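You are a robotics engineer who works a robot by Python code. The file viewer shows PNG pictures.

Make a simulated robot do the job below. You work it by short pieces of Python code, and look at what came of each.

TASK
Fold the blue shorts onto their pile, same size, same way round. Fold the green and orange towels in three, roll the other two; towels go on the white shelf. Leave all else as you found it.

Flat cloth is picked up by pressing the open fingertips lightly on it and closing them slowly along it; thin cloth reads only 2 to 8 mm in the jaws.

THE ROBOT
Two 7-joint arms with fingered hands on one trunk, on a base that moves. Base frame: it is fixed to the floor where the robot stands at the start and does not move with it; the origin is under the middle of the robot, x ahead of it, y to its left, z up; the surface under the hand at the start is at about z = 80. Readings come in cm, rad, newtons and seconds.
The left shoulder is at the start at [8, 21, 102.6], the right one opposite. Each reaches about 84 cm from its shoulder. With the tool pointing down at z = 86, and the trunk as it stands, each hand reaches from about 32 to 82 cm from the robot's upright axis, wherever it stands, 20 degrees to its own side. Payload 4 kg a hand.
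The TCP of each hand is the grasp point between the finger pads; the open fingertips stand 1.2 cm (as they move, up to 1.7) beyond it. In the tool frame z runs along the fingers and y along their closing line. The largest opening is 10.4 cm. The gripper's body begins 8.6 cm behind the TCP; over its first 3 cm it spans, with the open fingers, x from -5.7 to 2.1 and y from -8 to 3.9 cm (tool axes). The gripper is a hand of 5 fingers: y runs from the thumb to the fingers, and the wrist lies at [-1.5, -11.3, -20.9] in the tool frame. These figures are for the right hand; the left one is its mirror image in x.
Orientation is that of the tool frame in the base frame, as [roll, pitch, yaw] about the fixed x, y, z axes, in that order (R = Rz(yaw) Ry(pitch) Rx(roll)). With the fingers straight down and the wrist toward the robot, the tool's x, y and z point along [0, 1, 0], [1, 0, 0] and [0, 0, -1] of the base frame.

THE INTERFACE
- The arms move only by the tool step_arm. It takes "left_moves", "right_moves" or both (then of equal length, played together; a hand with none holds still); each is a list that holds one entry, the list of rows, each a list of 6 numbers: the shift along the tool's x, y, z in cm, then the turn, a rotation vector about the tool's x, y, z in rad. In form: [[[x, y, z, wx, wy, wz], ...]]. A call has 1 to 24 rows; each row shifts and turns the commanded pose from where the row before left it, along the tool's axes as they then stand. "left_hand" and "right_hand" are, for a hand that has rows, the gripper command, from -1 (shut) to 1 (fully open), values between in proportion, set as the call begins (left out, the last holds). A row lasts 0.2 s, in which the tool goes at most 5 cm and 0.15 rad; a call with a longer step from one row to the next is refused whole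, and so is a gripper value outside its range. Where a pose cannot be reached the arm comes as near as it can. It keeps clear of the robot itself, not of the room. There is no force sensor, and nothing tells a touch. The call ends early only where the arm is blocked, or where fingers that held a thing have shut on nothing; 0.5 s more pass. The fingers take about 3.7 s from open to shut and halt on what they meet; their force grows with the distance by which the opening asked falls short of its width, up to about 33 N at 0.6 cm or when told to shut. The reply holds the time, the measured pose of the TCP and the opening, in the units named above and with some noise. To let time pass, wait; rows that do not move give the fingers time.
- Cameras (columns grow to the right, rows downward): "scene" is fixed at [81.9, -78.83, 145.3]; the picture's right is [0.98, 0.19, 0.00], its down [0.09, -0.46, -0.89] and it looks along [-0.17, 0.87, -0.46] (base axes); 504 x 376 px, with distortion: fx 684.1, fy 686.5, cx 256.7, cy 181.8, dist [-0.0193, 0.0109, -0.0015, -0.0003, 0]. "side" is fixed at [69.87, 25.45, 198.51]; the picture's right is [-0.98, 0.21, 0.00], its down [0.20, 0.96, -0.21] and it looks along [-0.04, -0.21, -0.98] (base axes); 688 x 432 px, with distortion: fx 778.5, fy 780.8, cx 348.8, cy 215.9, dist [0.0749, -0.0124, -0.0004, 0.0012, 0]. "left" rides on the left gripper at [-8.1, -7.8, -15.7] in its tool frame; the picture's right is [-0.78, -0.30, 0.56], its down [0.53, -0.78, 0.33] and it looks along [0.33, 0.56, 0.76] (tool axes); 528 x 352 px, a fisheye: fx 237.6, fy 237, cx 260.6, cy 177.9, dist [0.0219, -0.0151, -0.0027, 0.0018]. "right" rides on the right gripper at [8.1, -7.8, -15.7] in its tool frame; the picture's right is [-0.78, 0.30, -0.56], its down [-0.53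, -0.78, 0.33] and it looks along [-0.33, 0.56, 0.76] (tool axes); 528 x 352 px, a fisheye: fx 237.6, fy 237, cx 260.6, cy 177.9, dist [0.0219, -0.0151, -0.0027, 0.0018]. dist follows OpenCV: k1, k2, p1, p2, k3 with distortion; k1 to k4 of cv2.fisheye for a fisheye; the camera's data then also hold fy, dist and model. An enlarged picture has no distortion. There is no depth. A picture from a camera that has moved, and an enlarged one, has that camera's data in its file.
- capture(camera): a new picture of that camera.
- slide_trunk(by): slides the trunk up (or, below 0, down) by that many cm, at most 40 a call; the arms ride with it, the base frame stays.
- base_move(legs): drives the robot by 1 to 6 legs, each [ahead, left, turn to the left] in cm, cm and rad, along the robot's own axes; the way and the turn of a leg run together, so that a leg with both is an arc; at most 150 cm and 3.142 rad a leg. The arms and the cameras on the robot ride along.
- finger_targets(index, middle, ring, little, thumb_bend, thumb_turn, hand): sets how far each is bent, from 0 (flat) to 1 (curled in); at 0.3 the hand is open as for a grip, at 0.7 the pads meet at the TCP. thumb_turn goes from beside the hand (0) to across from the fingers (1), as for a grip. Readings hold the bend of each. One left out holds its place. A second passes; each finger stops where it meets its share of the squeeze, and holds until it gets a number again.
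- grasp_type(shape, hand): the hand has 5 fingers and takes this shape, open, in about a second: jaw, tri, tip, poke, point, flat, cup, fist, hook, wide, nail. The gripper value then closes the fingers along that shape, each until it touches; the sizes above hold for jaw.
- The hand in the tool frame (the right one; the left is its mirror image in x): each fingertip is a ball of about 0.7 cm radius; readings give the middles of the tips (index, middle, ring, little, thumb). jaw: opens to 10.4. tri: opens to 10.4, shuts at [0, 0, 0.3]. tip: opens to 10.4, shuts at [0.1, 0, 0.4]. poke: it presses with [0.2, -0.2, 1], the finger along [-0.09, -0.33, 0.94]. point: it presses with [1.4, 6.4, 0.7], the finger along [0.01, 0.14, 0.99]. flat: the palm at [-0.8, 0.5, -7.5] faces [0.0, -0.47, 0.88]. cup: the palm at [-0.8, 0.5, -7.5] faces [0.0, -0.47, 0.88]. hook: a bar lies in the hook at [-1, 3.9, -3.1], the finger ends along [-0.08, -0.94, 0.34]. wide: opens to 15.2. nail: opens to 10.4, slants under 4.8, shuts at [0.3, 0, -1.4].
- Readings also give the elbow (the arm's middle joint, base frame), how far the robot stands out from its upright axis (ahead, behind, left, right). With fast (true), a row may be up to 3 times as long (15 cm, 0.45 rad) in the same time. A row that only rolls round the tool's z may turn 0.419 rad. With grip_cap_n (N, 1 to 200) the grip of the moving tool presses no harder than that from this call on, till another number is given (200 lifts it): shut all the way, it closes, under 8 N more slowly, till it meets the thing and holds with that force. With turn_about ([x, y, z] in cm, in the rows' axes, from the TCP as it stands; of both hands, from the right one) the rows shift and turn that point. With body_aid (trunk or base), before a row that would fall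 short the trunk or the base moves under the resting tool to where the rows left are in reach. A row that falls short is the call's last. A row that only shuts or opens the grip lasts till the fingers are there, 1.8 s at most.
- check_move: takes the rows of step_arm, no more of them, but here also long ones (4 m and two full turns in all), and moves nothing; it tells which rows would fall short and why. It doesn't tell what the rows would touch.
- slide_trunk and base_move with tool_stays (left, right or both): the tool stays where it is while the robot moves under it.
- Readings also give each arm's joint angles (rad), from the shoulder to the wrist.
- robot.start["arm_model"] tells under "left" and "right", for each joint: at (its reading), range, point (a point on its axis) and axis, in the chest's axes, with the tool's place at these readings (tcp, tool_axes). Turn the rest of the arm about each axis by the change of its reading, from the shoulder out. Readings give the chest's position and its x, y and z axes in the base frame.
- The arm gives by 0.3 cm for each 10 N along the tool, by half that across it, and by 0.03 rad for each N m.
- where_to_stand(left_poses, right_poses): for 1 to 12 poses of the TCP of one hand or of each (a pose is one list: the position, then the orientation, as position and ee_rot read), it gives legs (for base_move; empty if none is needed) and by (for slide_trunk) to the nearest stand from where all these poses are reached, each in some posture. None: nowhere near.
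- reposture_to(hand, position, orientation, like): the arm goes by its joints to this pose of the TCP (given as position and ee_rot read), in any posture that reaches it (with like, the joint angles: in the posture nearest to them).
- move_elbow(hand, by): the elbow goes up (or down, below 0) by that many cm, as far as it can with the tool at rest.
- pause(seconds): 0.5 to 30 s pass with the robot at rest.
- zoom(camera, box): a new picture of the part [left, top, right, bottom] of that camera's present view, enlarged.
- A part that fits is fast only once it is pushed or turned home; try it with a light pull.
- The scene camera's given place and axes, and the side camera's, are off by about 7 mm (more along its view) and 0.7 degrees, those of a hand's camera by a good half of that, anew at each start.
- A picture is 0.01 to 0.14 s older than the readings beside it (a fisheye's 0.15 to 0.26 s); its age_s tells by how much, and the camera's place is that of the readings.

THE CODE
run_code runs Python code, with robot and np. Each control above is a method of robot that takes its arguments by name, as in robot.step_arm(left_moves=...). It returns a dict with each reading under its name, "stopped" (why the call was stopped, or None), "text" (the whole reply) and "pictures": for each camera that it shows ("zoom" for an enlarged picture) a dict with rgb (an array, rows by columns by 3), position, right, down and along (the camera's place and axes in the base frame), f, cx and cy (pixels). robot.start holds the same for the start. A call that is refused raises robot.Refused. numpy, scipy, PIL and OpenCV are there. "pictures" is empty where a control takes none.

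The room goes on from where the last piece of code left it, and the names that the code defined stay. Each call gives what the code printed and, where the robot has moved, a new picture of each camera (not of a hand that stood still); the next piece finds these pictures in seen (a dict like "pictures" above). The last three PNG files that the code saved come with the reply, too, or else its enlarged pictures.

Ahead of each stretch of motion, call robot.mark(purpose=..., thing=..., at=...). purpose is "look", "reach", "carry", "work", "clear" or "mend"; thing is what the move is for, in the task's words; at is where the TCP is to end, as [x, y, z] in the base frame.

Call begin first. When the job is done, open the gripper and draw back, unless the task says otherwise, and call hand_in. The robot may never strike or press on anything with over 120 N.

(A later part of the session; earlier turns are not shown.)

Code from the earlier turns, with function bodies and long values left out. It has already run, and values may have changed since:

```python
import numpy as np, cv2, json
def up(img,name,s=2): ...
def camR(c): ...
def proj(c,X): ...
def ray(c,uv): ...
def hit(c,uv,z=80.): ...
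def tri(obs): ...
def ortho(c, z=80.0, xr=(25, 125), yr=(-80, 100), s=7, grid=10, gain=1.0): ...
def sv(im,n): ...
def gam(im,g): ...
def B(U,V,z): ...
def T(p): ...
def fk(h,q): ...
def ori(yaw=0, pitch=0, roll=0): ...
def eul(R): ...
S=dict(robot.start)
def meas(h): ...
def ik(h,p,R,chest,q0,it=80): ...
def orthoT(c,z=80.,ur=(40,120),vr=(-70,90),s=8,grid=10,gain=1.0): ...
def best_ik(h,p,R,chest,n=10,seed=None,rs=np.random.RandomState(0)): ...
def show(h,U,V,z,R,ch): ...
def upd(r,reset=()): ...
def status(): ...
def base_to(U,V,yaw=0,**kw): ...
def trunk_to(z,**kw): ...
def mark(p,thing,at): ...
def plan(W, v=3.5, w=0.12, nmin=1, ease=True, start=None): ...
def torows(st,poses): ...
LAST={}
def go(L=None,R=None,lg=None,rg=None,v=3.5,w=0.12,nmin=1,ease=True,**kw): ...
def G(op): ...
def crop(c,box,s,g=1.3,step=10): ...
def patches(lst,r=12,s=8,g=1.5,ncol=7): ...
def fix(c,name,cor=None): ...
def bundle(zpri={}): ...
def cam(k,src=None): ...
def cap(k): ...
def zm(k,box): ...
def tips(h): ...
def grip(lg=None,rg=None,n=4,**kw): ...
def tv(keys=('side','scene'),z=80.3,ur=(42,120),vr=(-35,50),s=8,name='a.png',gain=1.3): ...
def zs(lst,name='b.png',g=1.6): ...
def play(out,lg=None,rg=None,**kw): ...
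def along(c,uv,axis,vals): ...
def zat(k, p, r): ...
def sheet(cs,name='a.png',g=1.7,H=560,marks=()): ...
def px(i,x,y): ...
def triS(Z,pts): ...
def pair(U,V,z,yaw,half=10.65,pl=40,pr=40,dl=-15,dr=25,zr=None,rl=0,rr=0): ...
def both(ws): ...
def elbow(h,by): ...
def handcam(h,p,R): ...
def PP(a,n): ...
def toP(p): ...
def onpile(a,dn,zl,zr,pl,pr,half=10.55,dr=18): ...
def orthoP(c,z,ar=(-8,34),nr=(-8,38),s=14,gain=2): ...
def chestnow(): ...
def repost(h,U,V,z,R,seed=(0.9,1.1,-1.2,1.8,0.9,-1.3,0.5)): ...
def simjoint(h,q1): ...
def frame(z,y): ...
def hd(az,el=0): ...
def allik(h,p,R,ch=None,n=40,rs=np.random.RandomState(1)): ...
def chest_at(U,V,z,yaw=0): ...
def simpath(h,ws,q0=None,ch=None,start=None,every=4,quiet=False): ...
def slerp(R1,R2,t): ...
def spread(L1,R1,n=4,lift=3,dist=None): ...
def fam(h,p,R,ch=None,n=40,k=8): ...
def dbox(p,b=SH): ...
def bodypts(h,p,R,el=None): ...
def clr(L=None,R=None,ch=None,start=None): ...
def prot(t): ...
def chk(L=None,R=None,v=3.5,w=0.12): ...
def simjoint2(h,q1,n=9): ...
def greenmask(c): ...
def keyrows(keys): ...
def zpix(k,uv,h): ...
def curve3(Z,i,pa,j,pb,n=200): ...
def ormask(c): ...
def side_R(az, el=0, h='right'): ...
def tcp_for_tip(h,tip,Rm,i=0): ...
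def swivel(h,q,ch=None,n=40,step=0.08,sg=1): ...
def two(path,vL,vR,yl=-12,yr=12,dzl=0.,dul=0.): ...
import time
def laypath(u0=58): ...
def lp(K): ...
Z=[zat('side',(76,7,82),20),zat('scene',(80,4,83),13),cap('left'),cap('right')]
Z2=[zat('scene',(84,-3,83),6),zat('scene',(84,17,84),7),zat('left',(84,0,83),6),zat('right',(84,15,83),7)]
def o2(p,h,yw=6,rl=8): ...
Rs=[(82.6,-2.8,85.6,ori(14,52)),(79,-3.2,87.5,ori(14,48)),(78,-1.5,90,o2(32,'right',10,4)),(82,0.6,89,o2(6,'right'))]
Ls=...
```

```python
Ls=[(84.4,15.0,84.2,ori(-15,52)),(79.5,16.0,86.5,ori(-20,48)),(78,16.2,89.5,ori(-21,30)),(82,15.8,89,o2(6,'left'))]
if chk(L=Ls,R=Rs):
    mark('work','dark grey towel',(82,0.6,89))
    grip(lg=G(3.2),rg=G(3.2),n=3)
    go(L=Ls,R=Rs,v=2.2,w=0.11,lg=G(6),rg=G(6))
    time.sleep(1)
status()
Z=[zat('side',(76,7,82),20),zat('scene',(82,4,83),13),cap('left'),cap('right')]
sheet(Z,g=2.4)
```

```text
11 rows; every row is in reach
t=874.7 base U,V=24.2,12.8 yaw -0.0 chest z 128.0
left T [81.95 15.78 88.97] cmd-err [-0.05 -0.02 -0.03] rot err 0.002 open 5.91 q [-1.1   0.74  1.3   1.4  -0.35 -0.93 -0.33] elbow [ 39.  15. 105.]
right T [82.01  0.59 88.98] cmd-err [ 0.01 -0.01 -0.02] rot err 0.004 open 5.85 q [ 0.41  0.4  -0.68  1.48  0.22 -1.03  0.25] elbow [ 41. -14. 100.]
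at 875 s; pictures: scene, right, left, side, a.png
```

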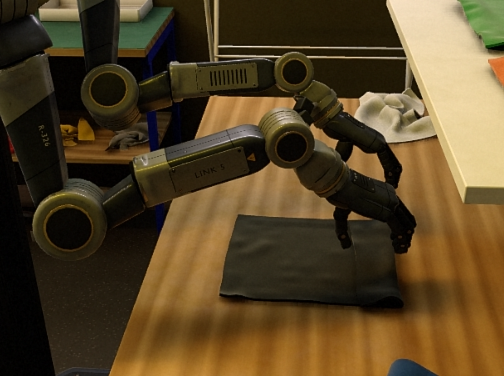

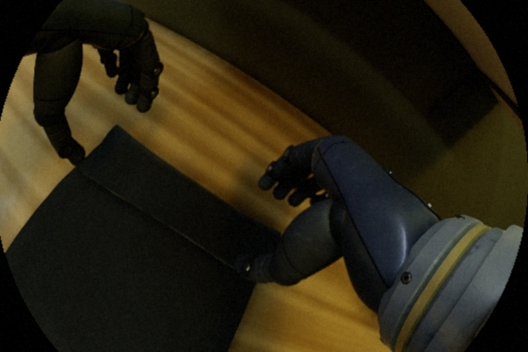

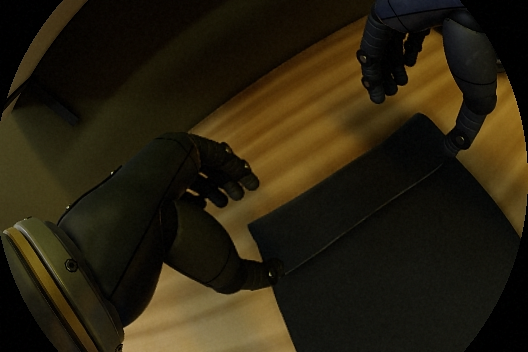

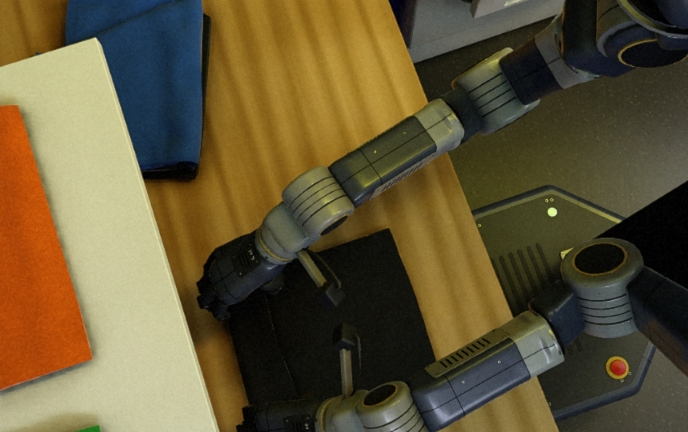

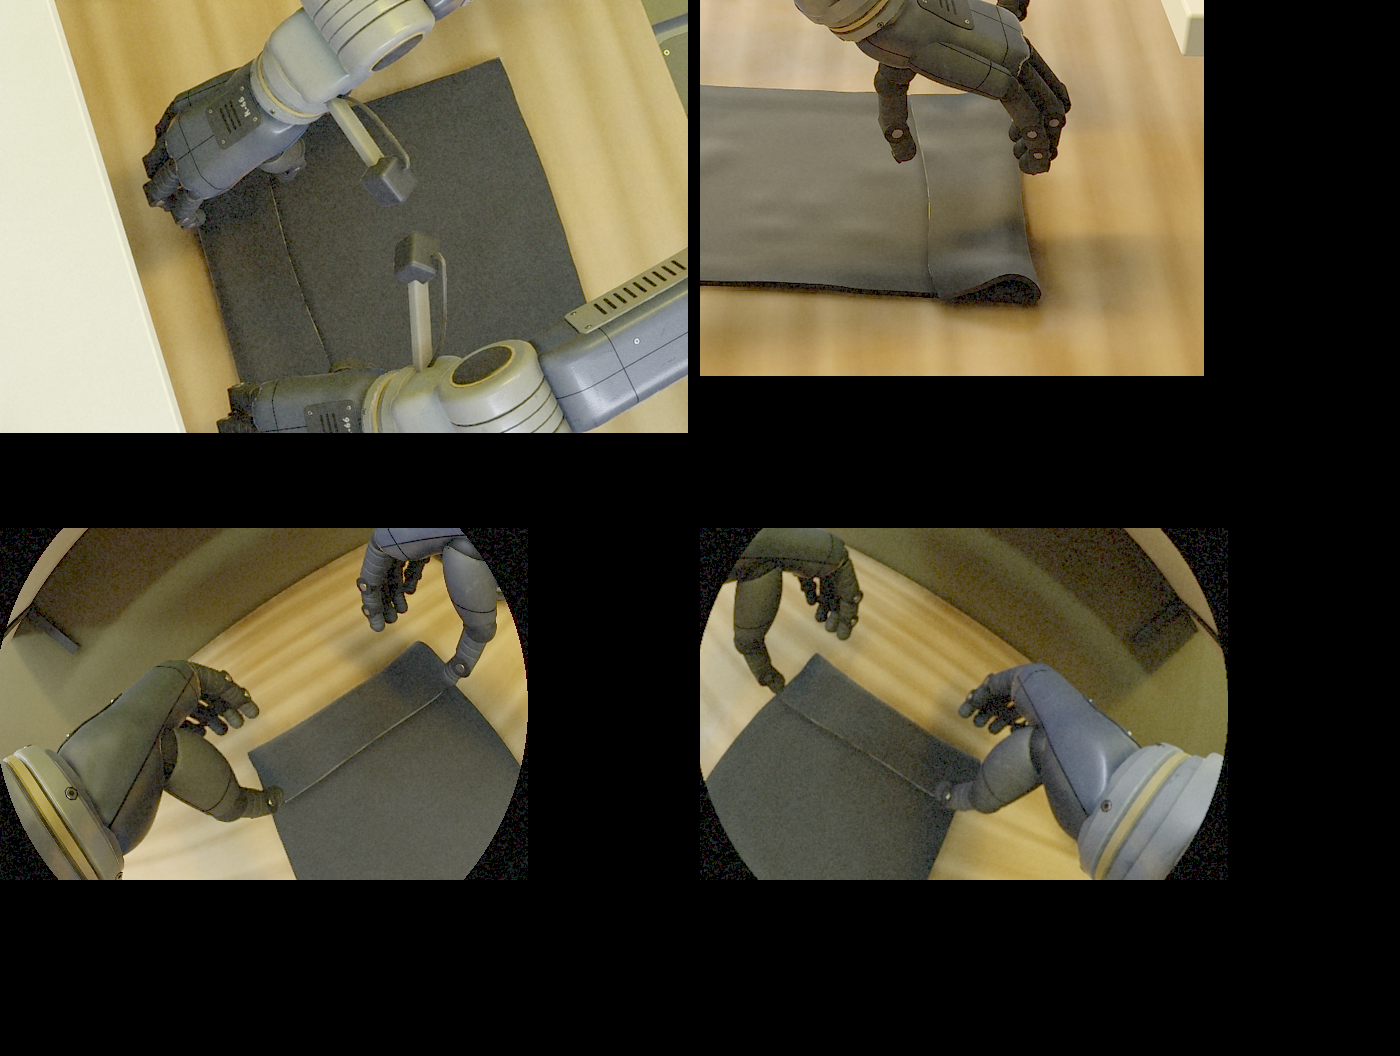

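```python
for uv in ((272,185),(290,255),(312,320),(328,360)): print('edge side',T(hit(Z[0],uv,81.1)))
for uv in ((200,232),(216,290),(238,375)): print('apex side',T(hit(Z[0],uv,81.3)))
for uv in ((938,298),(928,255),(929,205),(922,150),(913,97)): print('edge scene',T(hit(Z[1],px(1,*uv),81.1)))
for uv in ((1041,295),(1030,230),(1022,180)): print('apex scene',T(hit(Z[1],px(1,*uv),81.2)))
for uv in ((285,803),(350,760),(442,692)): print('edge left',T(hit(Z[2],px(2,*uv),81.1)))
for uv in ((781,695),(860,745),(935,797)): print('edge right',T(hit(Z[3],px(3,*uv),81.1)))
print(tips('left'),tips('right'))
print(S['left_fingertips'],S['right_fingertips'])
sheet([zat('scene',(84,-4,81.5),5)],g=2.8)
```

```text
edge side [80.13  0.31 81.1 ]
edge side [80.45  6.15 81.1 ]
edge side [80.34 11.61 81.1 ]
edge side [80.09 14.98 81.1 ]
apex side [86.76  2.08 81.3 ]
apex side [86.88  6.91 81.3 ]
apex side [87.17 13.8  81.3 ]
edge scene [80.64 -5.44 81.1 ]
edge scene [80.2  -0.95 81.1 ]
edge scene [80.52  4.78 81.1 ]
edge scene [80.31 11.71 81.1 ]
edge scene [79.91 19.12 81.1 ]
apex scene [87.16 -4.75 81.2 ]
apex scene [87.15  2.23 81.2 ]
apex scene [87.17  8.21 81.2 ]
edge left [79.41 17.89 81.1 ]
edge left [79.86  9.94 81.1 ]
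edge left [79.87 -2.57 81.1 ]
edge right [79.86 19.27 81.1 ]
edge right [80.63  8.56 81.1 ]
edge right [79.92 -1.1  81.1 ]
[[85.67 14.77 89.08]
 [85.8  16.5  88.84]
 [86.   18.24 89.08]
 [86.16 19.67 89.98]
 [78.16 16.13 88.25]] [[85.69  1.58 88.97]
 [85.8  -0.09 88.75]
 [85.98 -1.89 88.93]
 [86.3  -3.52 90.02]
 [78.26  0.28 88.31]]
[[-0.62, 3.79, 0.37], [1.13, 3.74, 0.36], [2.83, 3.8, -0.12], [4.13, 3.92, -1.21], [0.05, -3.86, 0.32]] [[0.61, 3.73, 0.5], [-1.08, 3.67, 0.48], [-2.85, 3.71, 0.05], [-4.33, 4.0, -1.23], [-0.02, -3.82, 0.27]]
at 875 s; pictures: a.png
```

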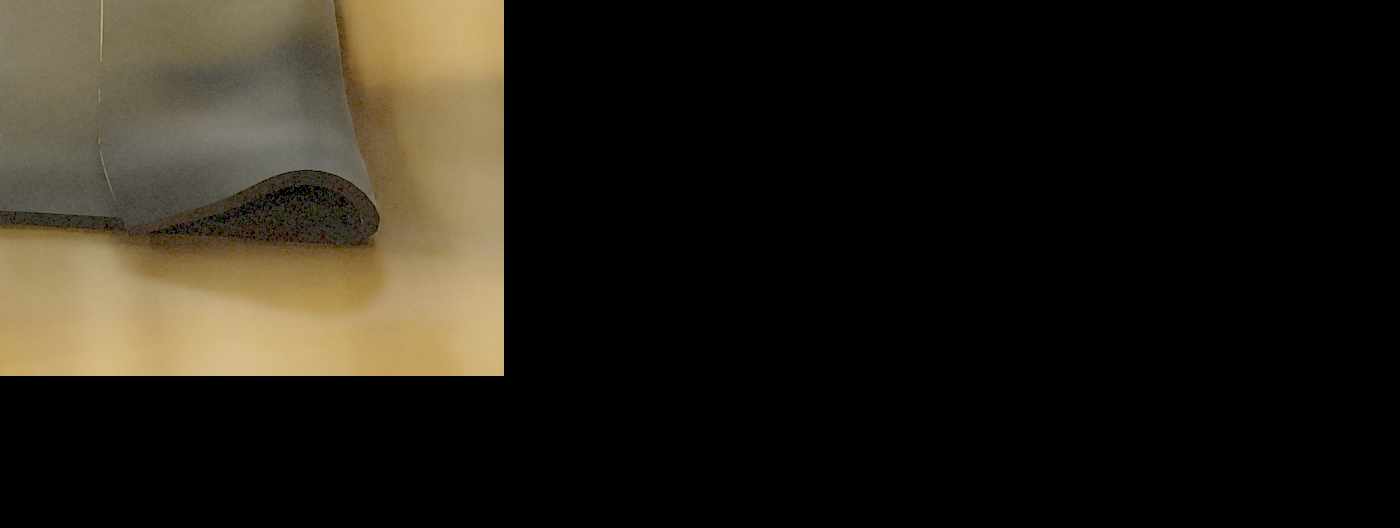

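```python
vL,vR=15.2,0.6
def both(K,vl=None,vr=None,dl=0.,yw=6,rl=8):
    return [(u+dl,vl or vL,z,o2(p,'left',yw,rl)) for u,z,p in K],[(u,vr or vR,z,o2(p,'right',yw,rl)) for u,z,p in K]
Ls,Rs=both([(83.3,85,1),(83.5,81.65,0)])
if chk(L=Ls,R=Rs) and clr(L=Ls,R=Rs)>2:
    mark('work','dark grey towel',(85.8,0.6,81.65))
    go(L=Ls,R=Rs,v=1.4,lg=G(8.1),rg=G(8.1))
    print(tips('left'),tips('right'))
    Za=[zat('scene',(84,-2,82),7),zat('left',(84,8,81),10)]
    Ls,Rs=both([(85.75,81.65,0)])
    go(L=Ls,R=Rs,nmin=8,ease=False,lg=G(3.6),rg=G(3.6))
    time.sleep(1)
    print(tips('left'),tips('right'))
    status()
    Z=Za+[zat('scene',(84,-2,82),7),zat('left',(84,8,81),10)]
    sheet(Z,g=2.8)
```

```text
4 rows; every row is in reach
left shelf clr [12.5 11.6 12.1 12.7] min 11.6 | table clr min 3.6
right shelf clr [12.5 11.6 12.1 12.7] min 11.6 | table clr min 3.6
[[88.29 14.08 81.23]
 [88.39 15.77 81.09]
 [88.61 17.52 81.22]
 [88.58 19.11 82.36]
 [78.75 15.7  81.36]] [[88.27  1.81 81.31]
 [88.45  0.16 81.08]
 [88.65 -1.62 81.18]
 [88.78 -3.35 82.36]
 [78.84  0.18 81.32]]
[[87.26 14.56 81.24]
 [87.52 16.09 81.09]
 [87.01 17.94 81.14]
 [87.41 19.53 82.2 ]
 [84.16 15.35 81.39]] [[87.28  1.34 81.33]
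 [87.43 -0.21 81.05]
 [87.24 -1.99 81.3 ]
 [87.48 -3.62 82.21]
 [84.21  0.44 81.44]]
t=879.8 base U,V=24.2,12.8 yaw -0.0 chest z 128.0
left T [85.79 15.28 81.62] cmd-err [ 0.04  0.08 -0.03] rot err 0.006 open 1.68 q [-0.82  0.82  1.25  0.96 -0.46 -0.77 -0.31] elbow [ 45.  17. 107.]
right T [85.77  0.62 81.61] cmd-err [ 0.02  0.02 -0.04] rot err 0.004 open 1.99 q [ 0.3   0.56 -0.66  1.06  0.34 -0.86  0.21] elbow [ 46. -14. 102.]
at 880 s; pictures: scene, right, left, side, a.png
```

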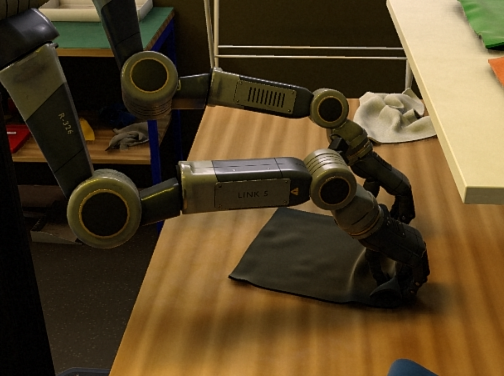

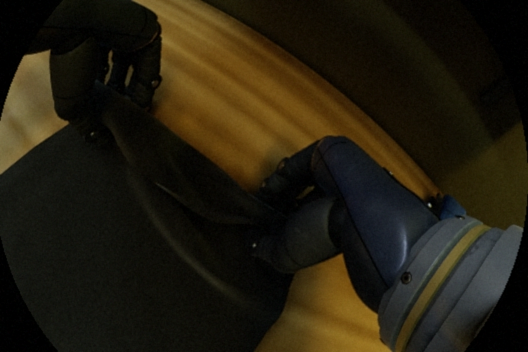

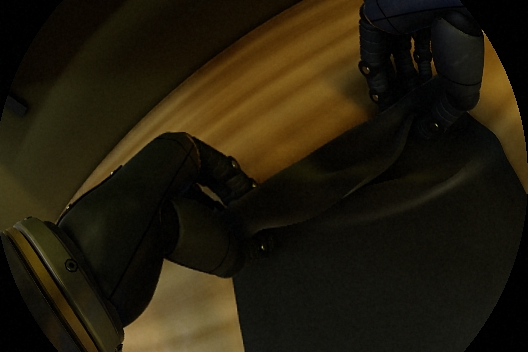

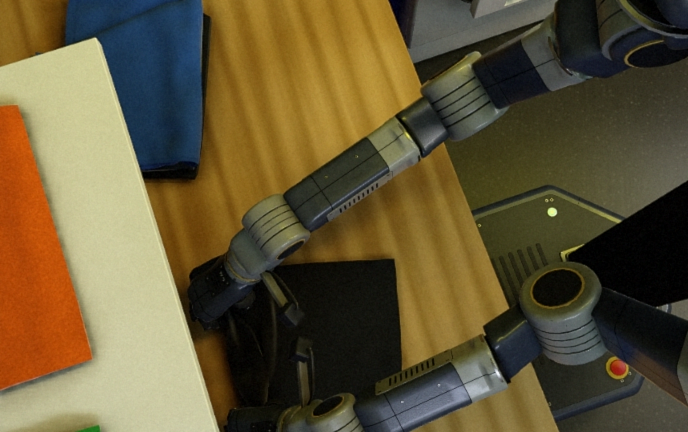

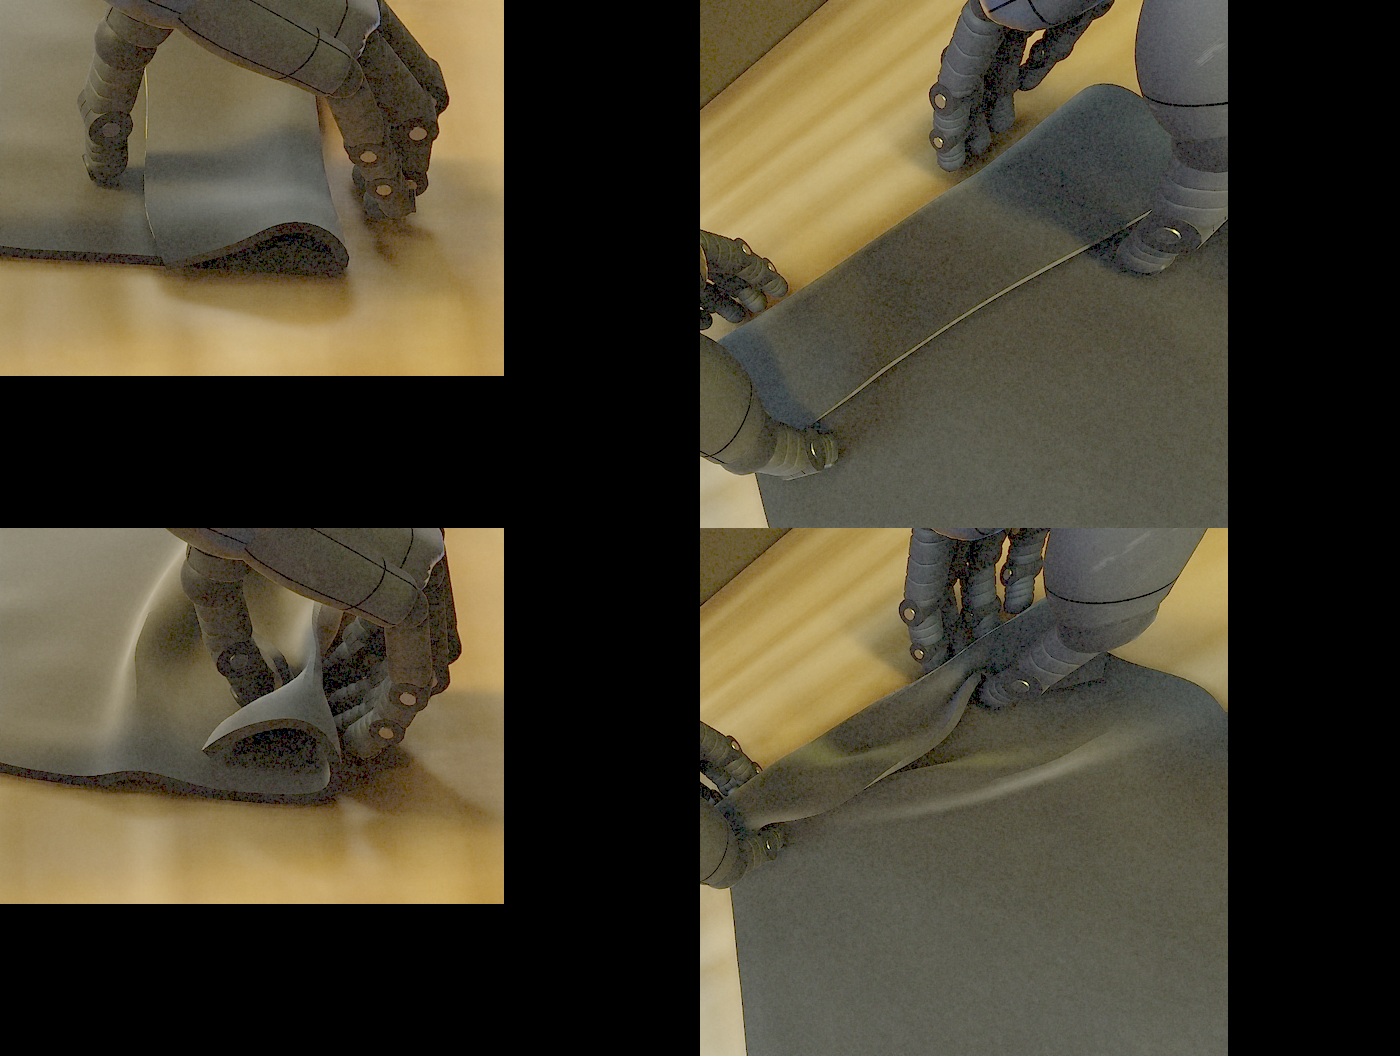

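```python
print(LAST['r']['text'])
Z=[zat('right',(84,14,82),7),zat('left',(85,15,82),6),zat('right',(85,3,82),7),zat('side',(82,7,82),12)]
sheet(Z,g=3.0)
Zb=[zat('scene',(78,8,82),18),zat('right',(82,8,81),14),cap('left'),cap('right')]
sheet(Zb,'b.png',g=2.8)
```

```text
clock: 879.8
left_position: [83.41, 25.21, 81.62]
left_ee_rot: [-3.136, 0.138, 1.587]
left_opening: 1.68
left_shape: jaw
left_bend: [0.64, 0.63, 0.68, 0.68, 0.64, 1.0]
left_fingertips: [[-0.51, 1.54, 0.45], [1.05, 1.64, 0.38], [2.81, 0.95, 0.09], [4.27, 1.18, -1.19], [-0.06, -1.62, 0.25]]
left_joint angles: [-0.824, 0.819, 1.246, 0.955, -0.461, -0.77, -0.312]
left_elbow: [43.1, 21.9, 107.1]
right_position: [85.11, 10.65, 81.61]
right_ee_rot: [3.138, -0.141, 1.793]
right_opening: 1.99
right_shape: jaw
right_bend: [0.63, 0.63, 0.67, 0.67, 0.62, 1.0]
right_fingertips: [[0.52, 1.57, 0.36], [-1.07, 1.56, 0.42], [-2.76, 1.19, -0.07], [-4.26, 1.26, -1.21], [-0.04, -1.57, 0.16]]
right_joint angles: [0.295, 0.559, -0.658, 1.063, 0.34, -0.859, 0.213]
right_elbow: [47.1, -8.2, 101.8]
left joints allow a turn about the tool's z of: [1.222, -1.222]
right joints allow a turn about the tool's z of: [1.571, -1.222]
trunk travel left (down, up): [-65.5, 18.5]
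robot x, y, heading: [22.56, 15.55, 0.117]
stands out: [67.0, 27.0, 30.0, 33.0]
chest position: [22.88, 15.36, 128.03]
chest axes: [[0.9926, 0.1211, -0.0027], [-0.1211, 0.9926, 0.0007], [0.0027, -0.0003, 1.0]]
at 880 s; pictures: a.png, b.png
```

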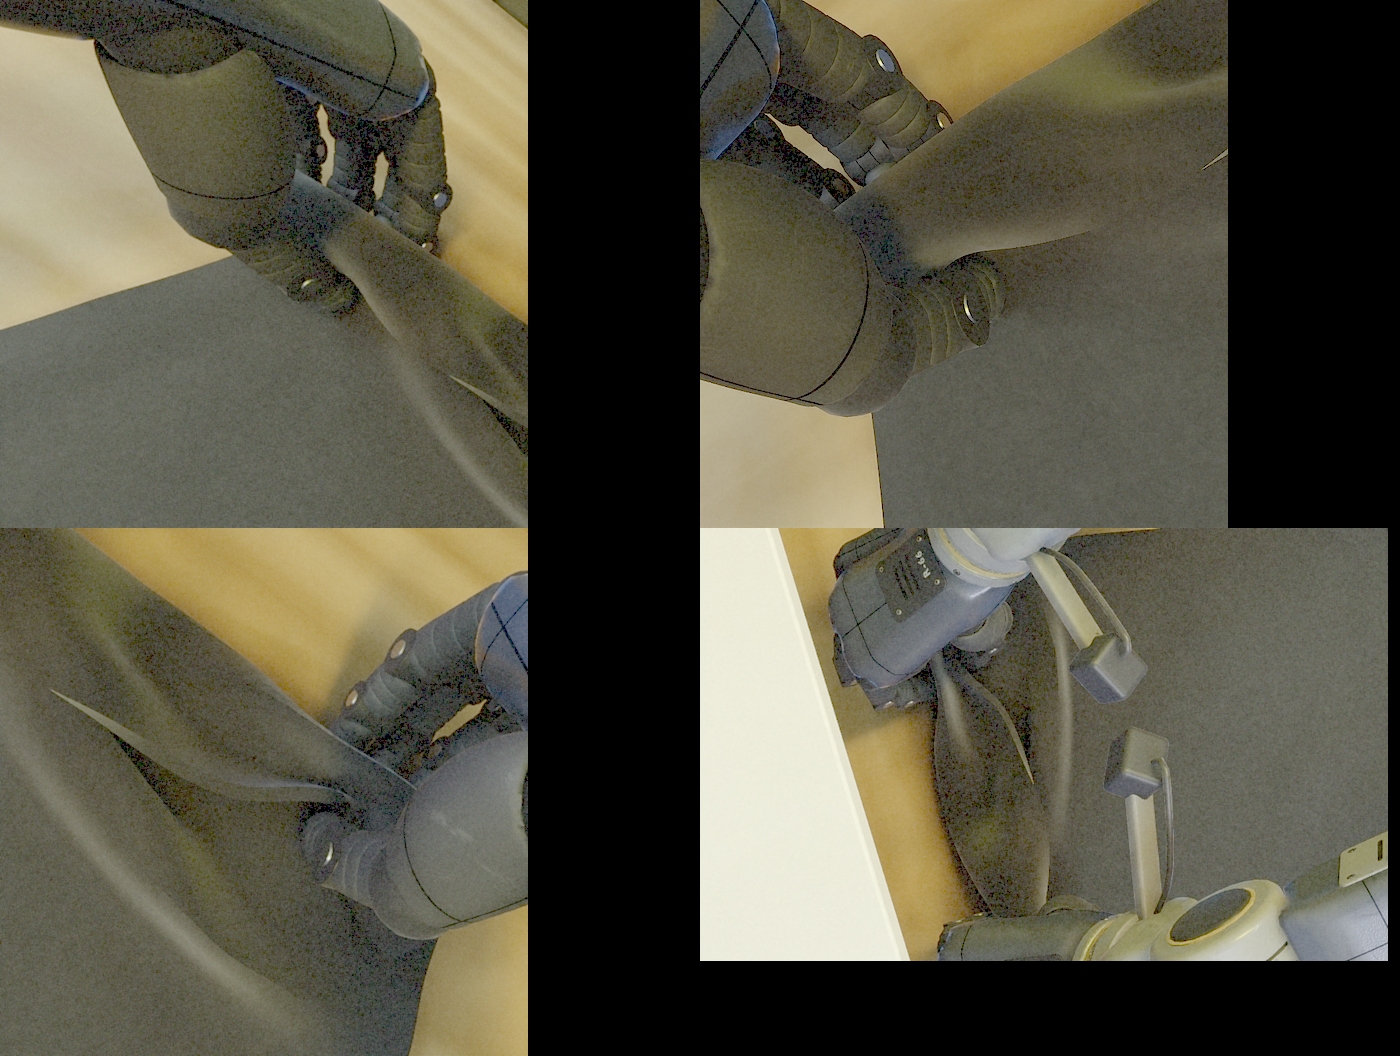

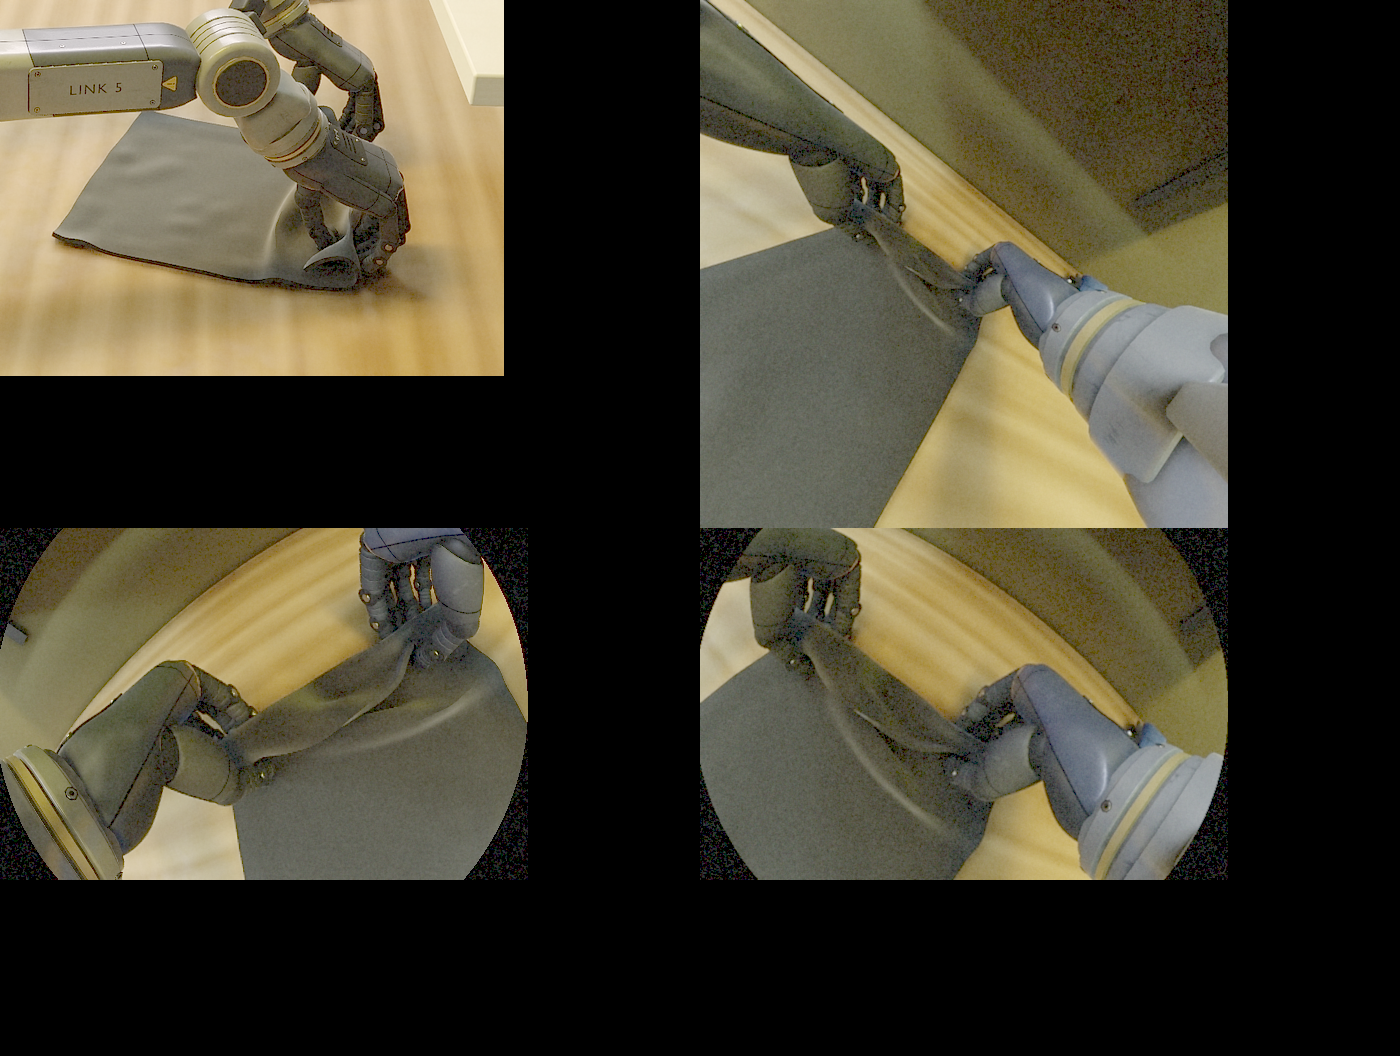

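```python
mark('mend','dark grey towel',(83.0,0.6,81.65))
Ls,Rs=both([(83.0,81.65,0)])
go(L=Ls,R=Rs,nmin=10,ease=False,lg=G(8.1),rg=G(8.1))
time.sleep(1)
print(tips('left'),tips('right'))
status()
Z=[zat('scene',(84,-2,82),7),zat('left',(84,8,81),10),zat('right',(84,8,81),10),zat('side',(75,8,81),20)]
sheet(Z,g=2.8)
```

```text
[[87.66 14.24 81.24]
 [87.96 15.9  81.04]
 [88.17 17.56 81.2 ]
 [88.18 19.2  82.43]
 [78.32 15.78 81.24]] [[87.61  1.82 81.36]
 [87.87  0.11 81.06]
 [88.05 -1.64 81.24]
 [88.09 -3.13 82.5 ]
 [78.25  0.27 81.35]]
t=882.3 base U,V=24.2,12.8 yaw -0.0 chest z 128.0
left T [83.06 15.33 81.6 ] cmd-err [ 0.06  0.13 -0.05] rot err 0.005 open 8.48 q [-0.94  0.75  1.28  1.09 -0.4  -0.81 -0.31] elbow [ 43.  16. 106.]
right T [83.03  0.67 81.64] cmd-err [ 0.03  0.07 -0.01] rot err 0.004 open 7.87 q [ 0.34  0.46 -0.66  1.19  0.29 -0.9   0.21] elbow [ 43. -13. 100.]
at 882 s; pictures: scene, right, left, side, a.png
```

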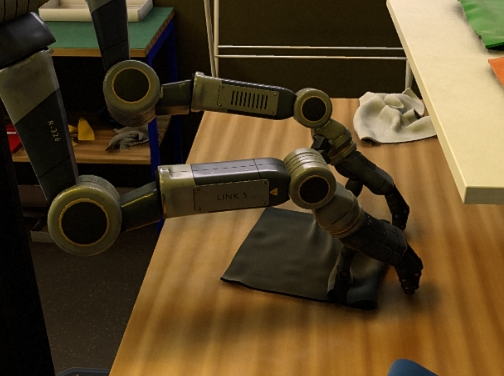

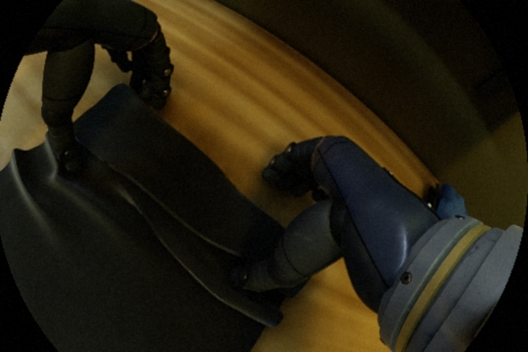

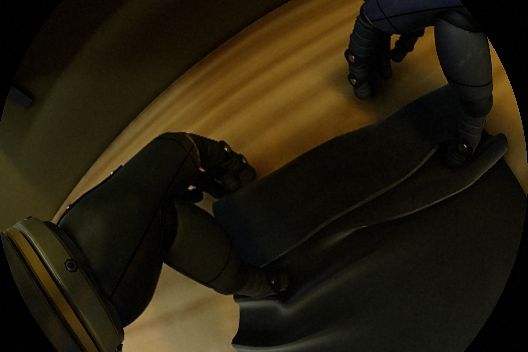

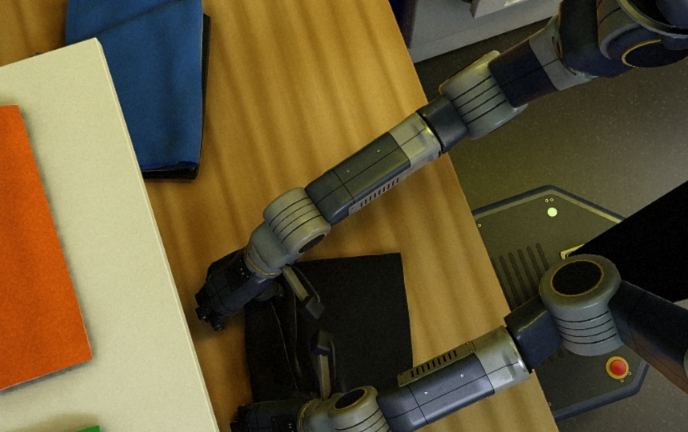

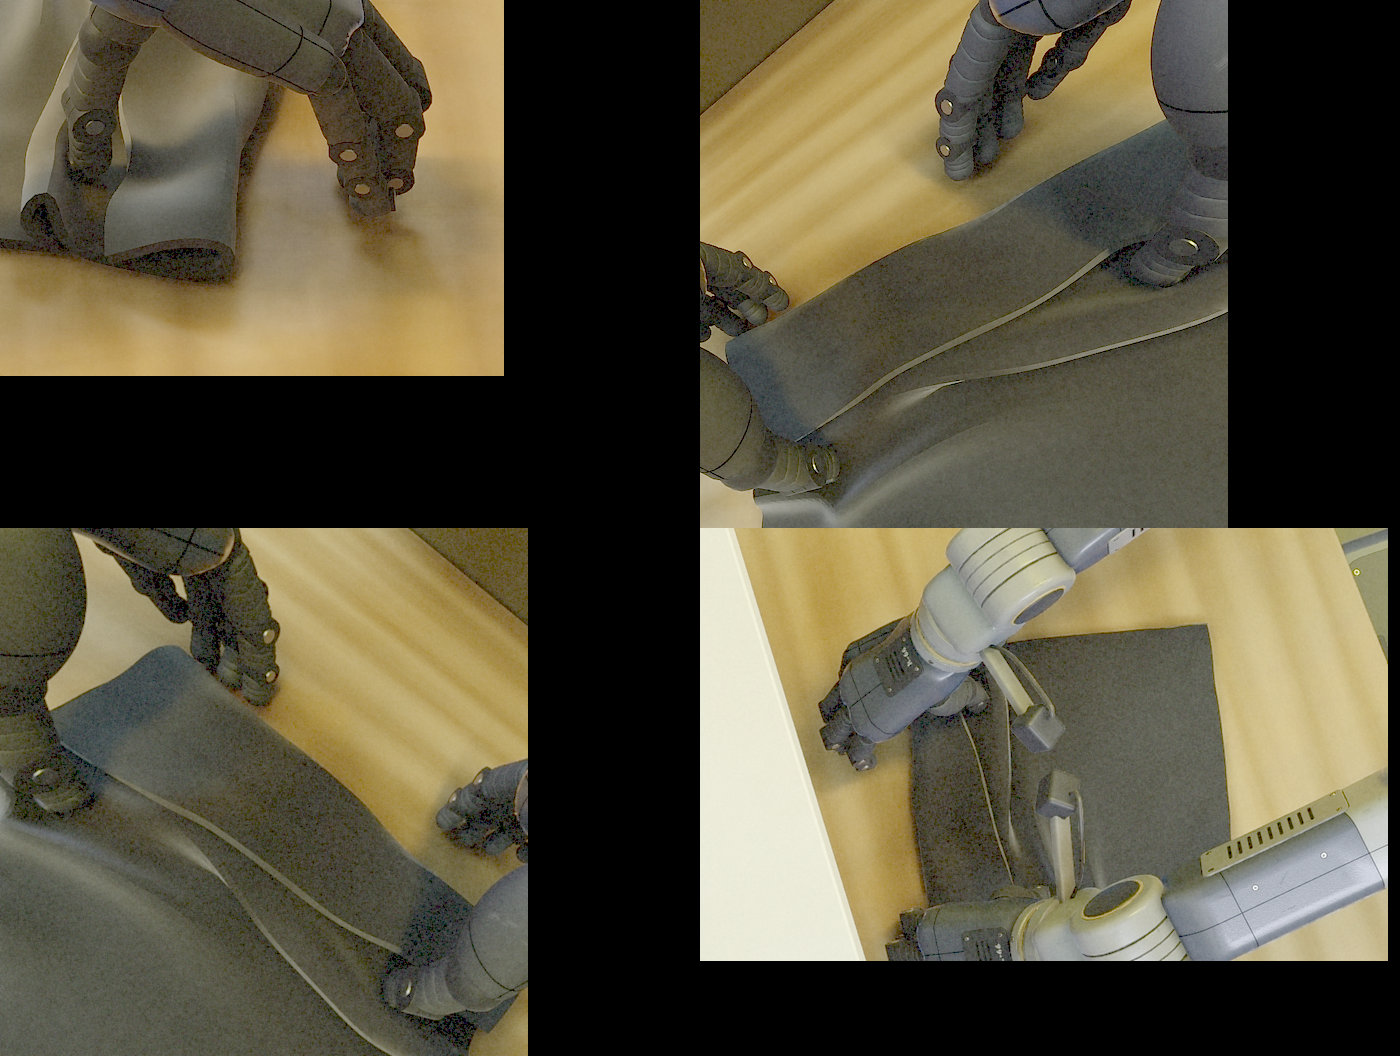

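```python
def pose_for(h,tip,Rm,i): return (*tcp_for_tip(h,tip,Rm,i),Rm)
Ls=[pose_for('left',(80.0,15.9,81.2),o2(6,'left'),4),pose_for('left',(82.0,15.9,81.2),o2(12,'left'),4)]
Rs=[pose_for('right',(82.7,0.4,81.25),o2(6,'right'),4),pose_for('right',(87.3,0.9,81.25),o2(12,'right'),4)]
print([np.round(p[:3],1) for p in Ls+Rs])
simpath('right',Rs,every=9)
if chk(L=Ls,R=Rs) and clr(L=Ls,R=Rs)>2:
    mark('mend','dark grey towel',Rs[-1][:3])
    go(L=Ls,R=Rs,v=1.3)
    time.sleep(1)
    print(tips('left'),tips('right'))
    status()
    Z=[zat('scene',(80,6,82),18),zat('left',(86,8,81),10),zat('right',(84,8,81),10),zat('side',(75,8,81),20)]
    sheet(Z,g=2.8)
```

```text
[array([84.7, 15.5, 82.1]), array([86.6, 15.6, 82.6]), array([87.4,  0.7, 82. ]), array([91.9,  1.2, 82.5])]
  [84.  1. 82.] [ 0.32  0.49 -0.66  1.15  0.29 -0.86  0.22] e0.0 elbow [ 44. -14. 101.]
  [92.  1. 83.] [ 0.21  0.64 -0.63  0.87  0.3  -0.56  0.27] e0.0 elbow [ 48. -13. 103.]
5 rows; every row is in reach
left shelf clr [13.3 13.7 14.2 14.5 14.7] min 13.3 | table clr min 3.7
right shelf clr [12.8 12.2 11.6 11.1 10.9] min 10.9 | table clr min 3.7
[[88.93 14.88 82.8 ]
 [89.02 16.51 82.51]
 [88.67 18.28 82.48]
 [88.77 19.96 83.42]
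 [84.43 15.82 81.67]] [[96.57  2.26 83.25]
 [96.84  0.55 82.97]
 [96.93 -1.21 83.14]
 [96.67 -2.72 84.34]
 [87.3   1.   81.23]]
t=884.6 base U,V=24.2,12.8 yaw -0.0 chest z 128.0
left T [86.68 15.68 82.5 ] cmd-err [ 0.11  0.09 -0.05] rot err 0.002 open 3.28 q [-0.93  0.7   1.26  1.06 -0.22 -0.58 -0.41] elbow [ 42.  17. 105.]
right T [92.    1.25 82.56] cmd-err [0.06 0.09 0.06] rot err 0.006 open 7.87 q [ 0.22  0.63 -0.65  0.89  0.3  -0.56  0.28] elbow [ 48. -13. 103.]
at 886 s; pictures: scene, right, left, side, a.png
```

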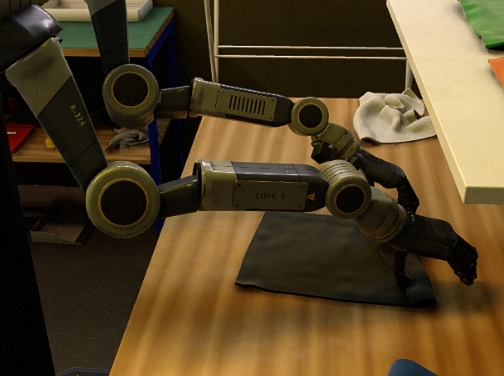

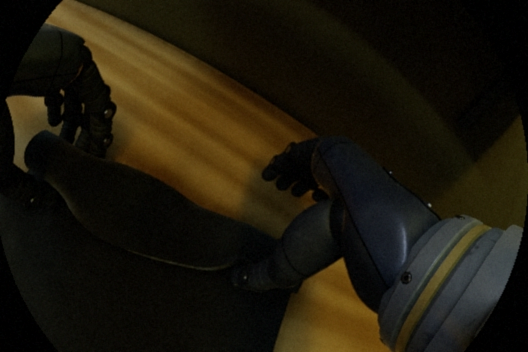

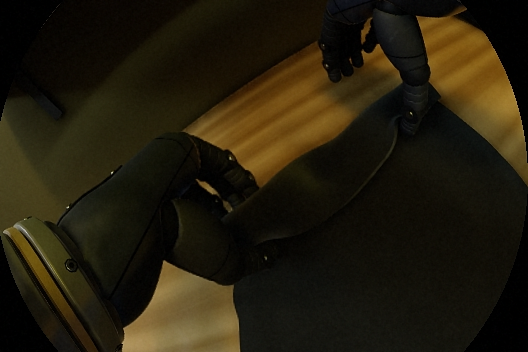

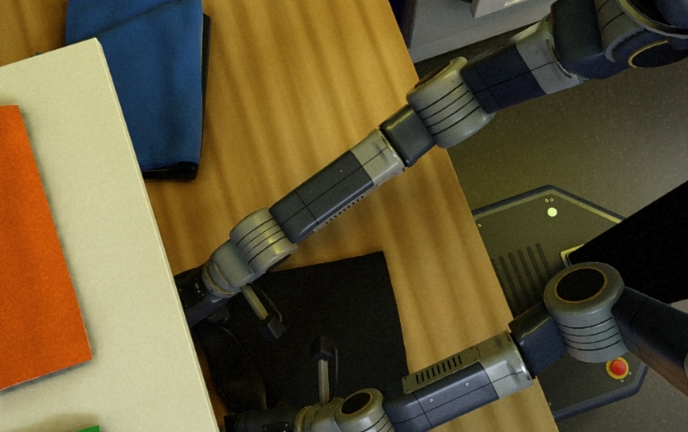

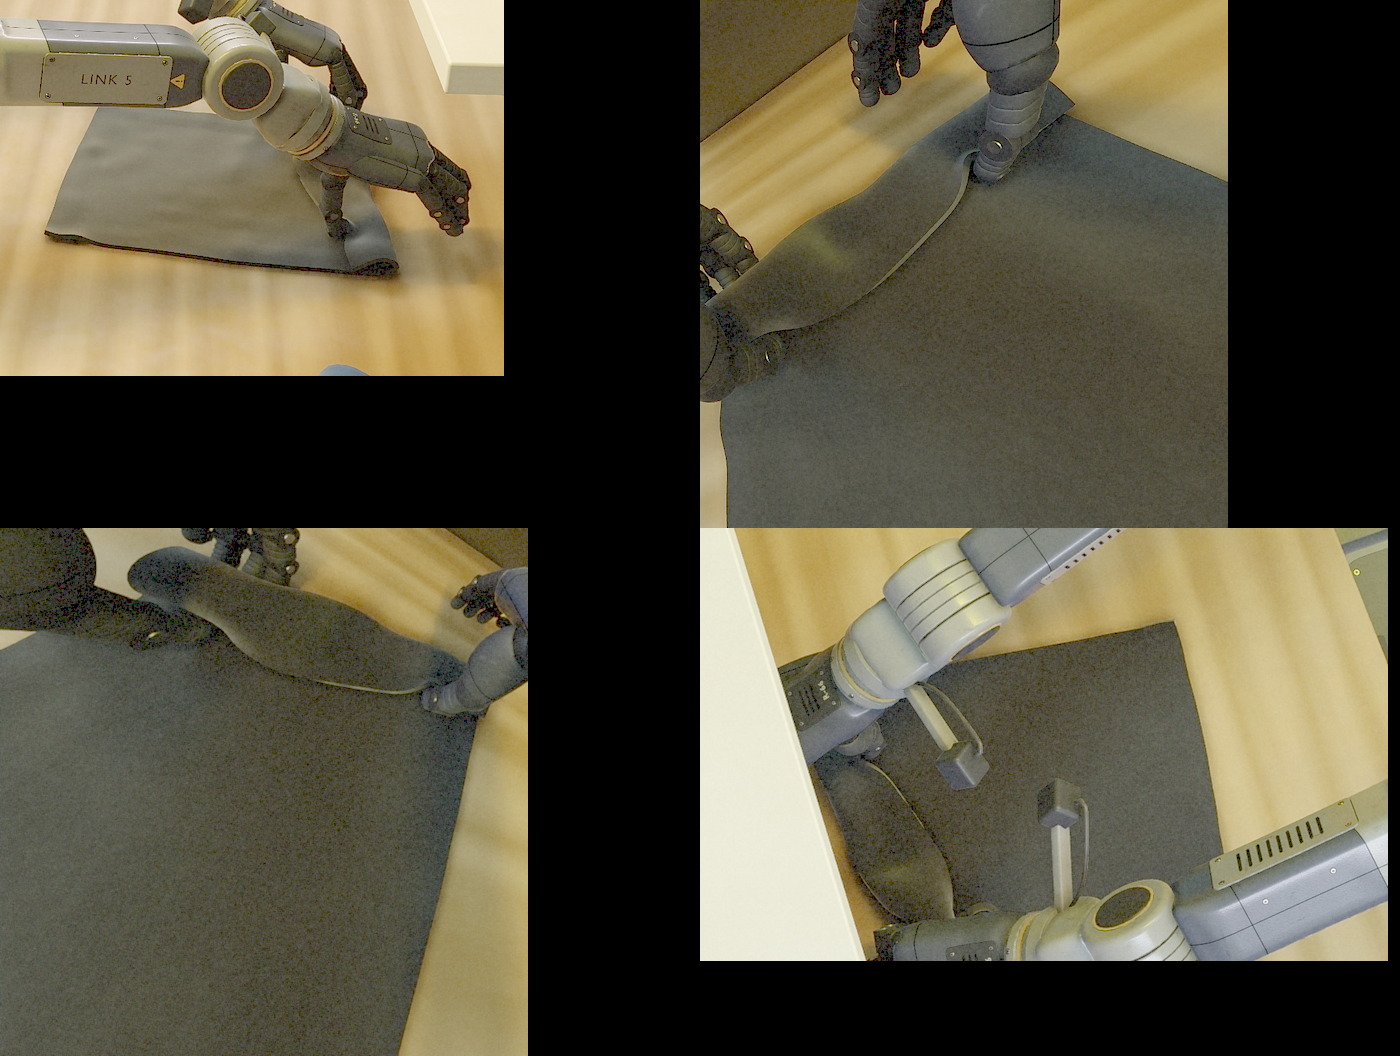

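```python
Z=[zat('right',(86,16,82),5.5),zat('left',(86,14,82),6),zat('scene',(89,-2,82),6),zat('left',(88,2,81),6)]
sheet(Z,g=3.0)
print(S['left_bend'],S['right_bend'])
tv(('left','right'),z=81.2,ur=(74,98),vr=(-10,26),s=18,name='b.png',gain=3.0)
```

```text
[0.58, 0.59, 0.62, 0.63, 0.58, 1.0] [0.39, 0.39, 0.39, 0.41, 0.4, 0.99]
at 886 s; pictures: a.png, b.png
```

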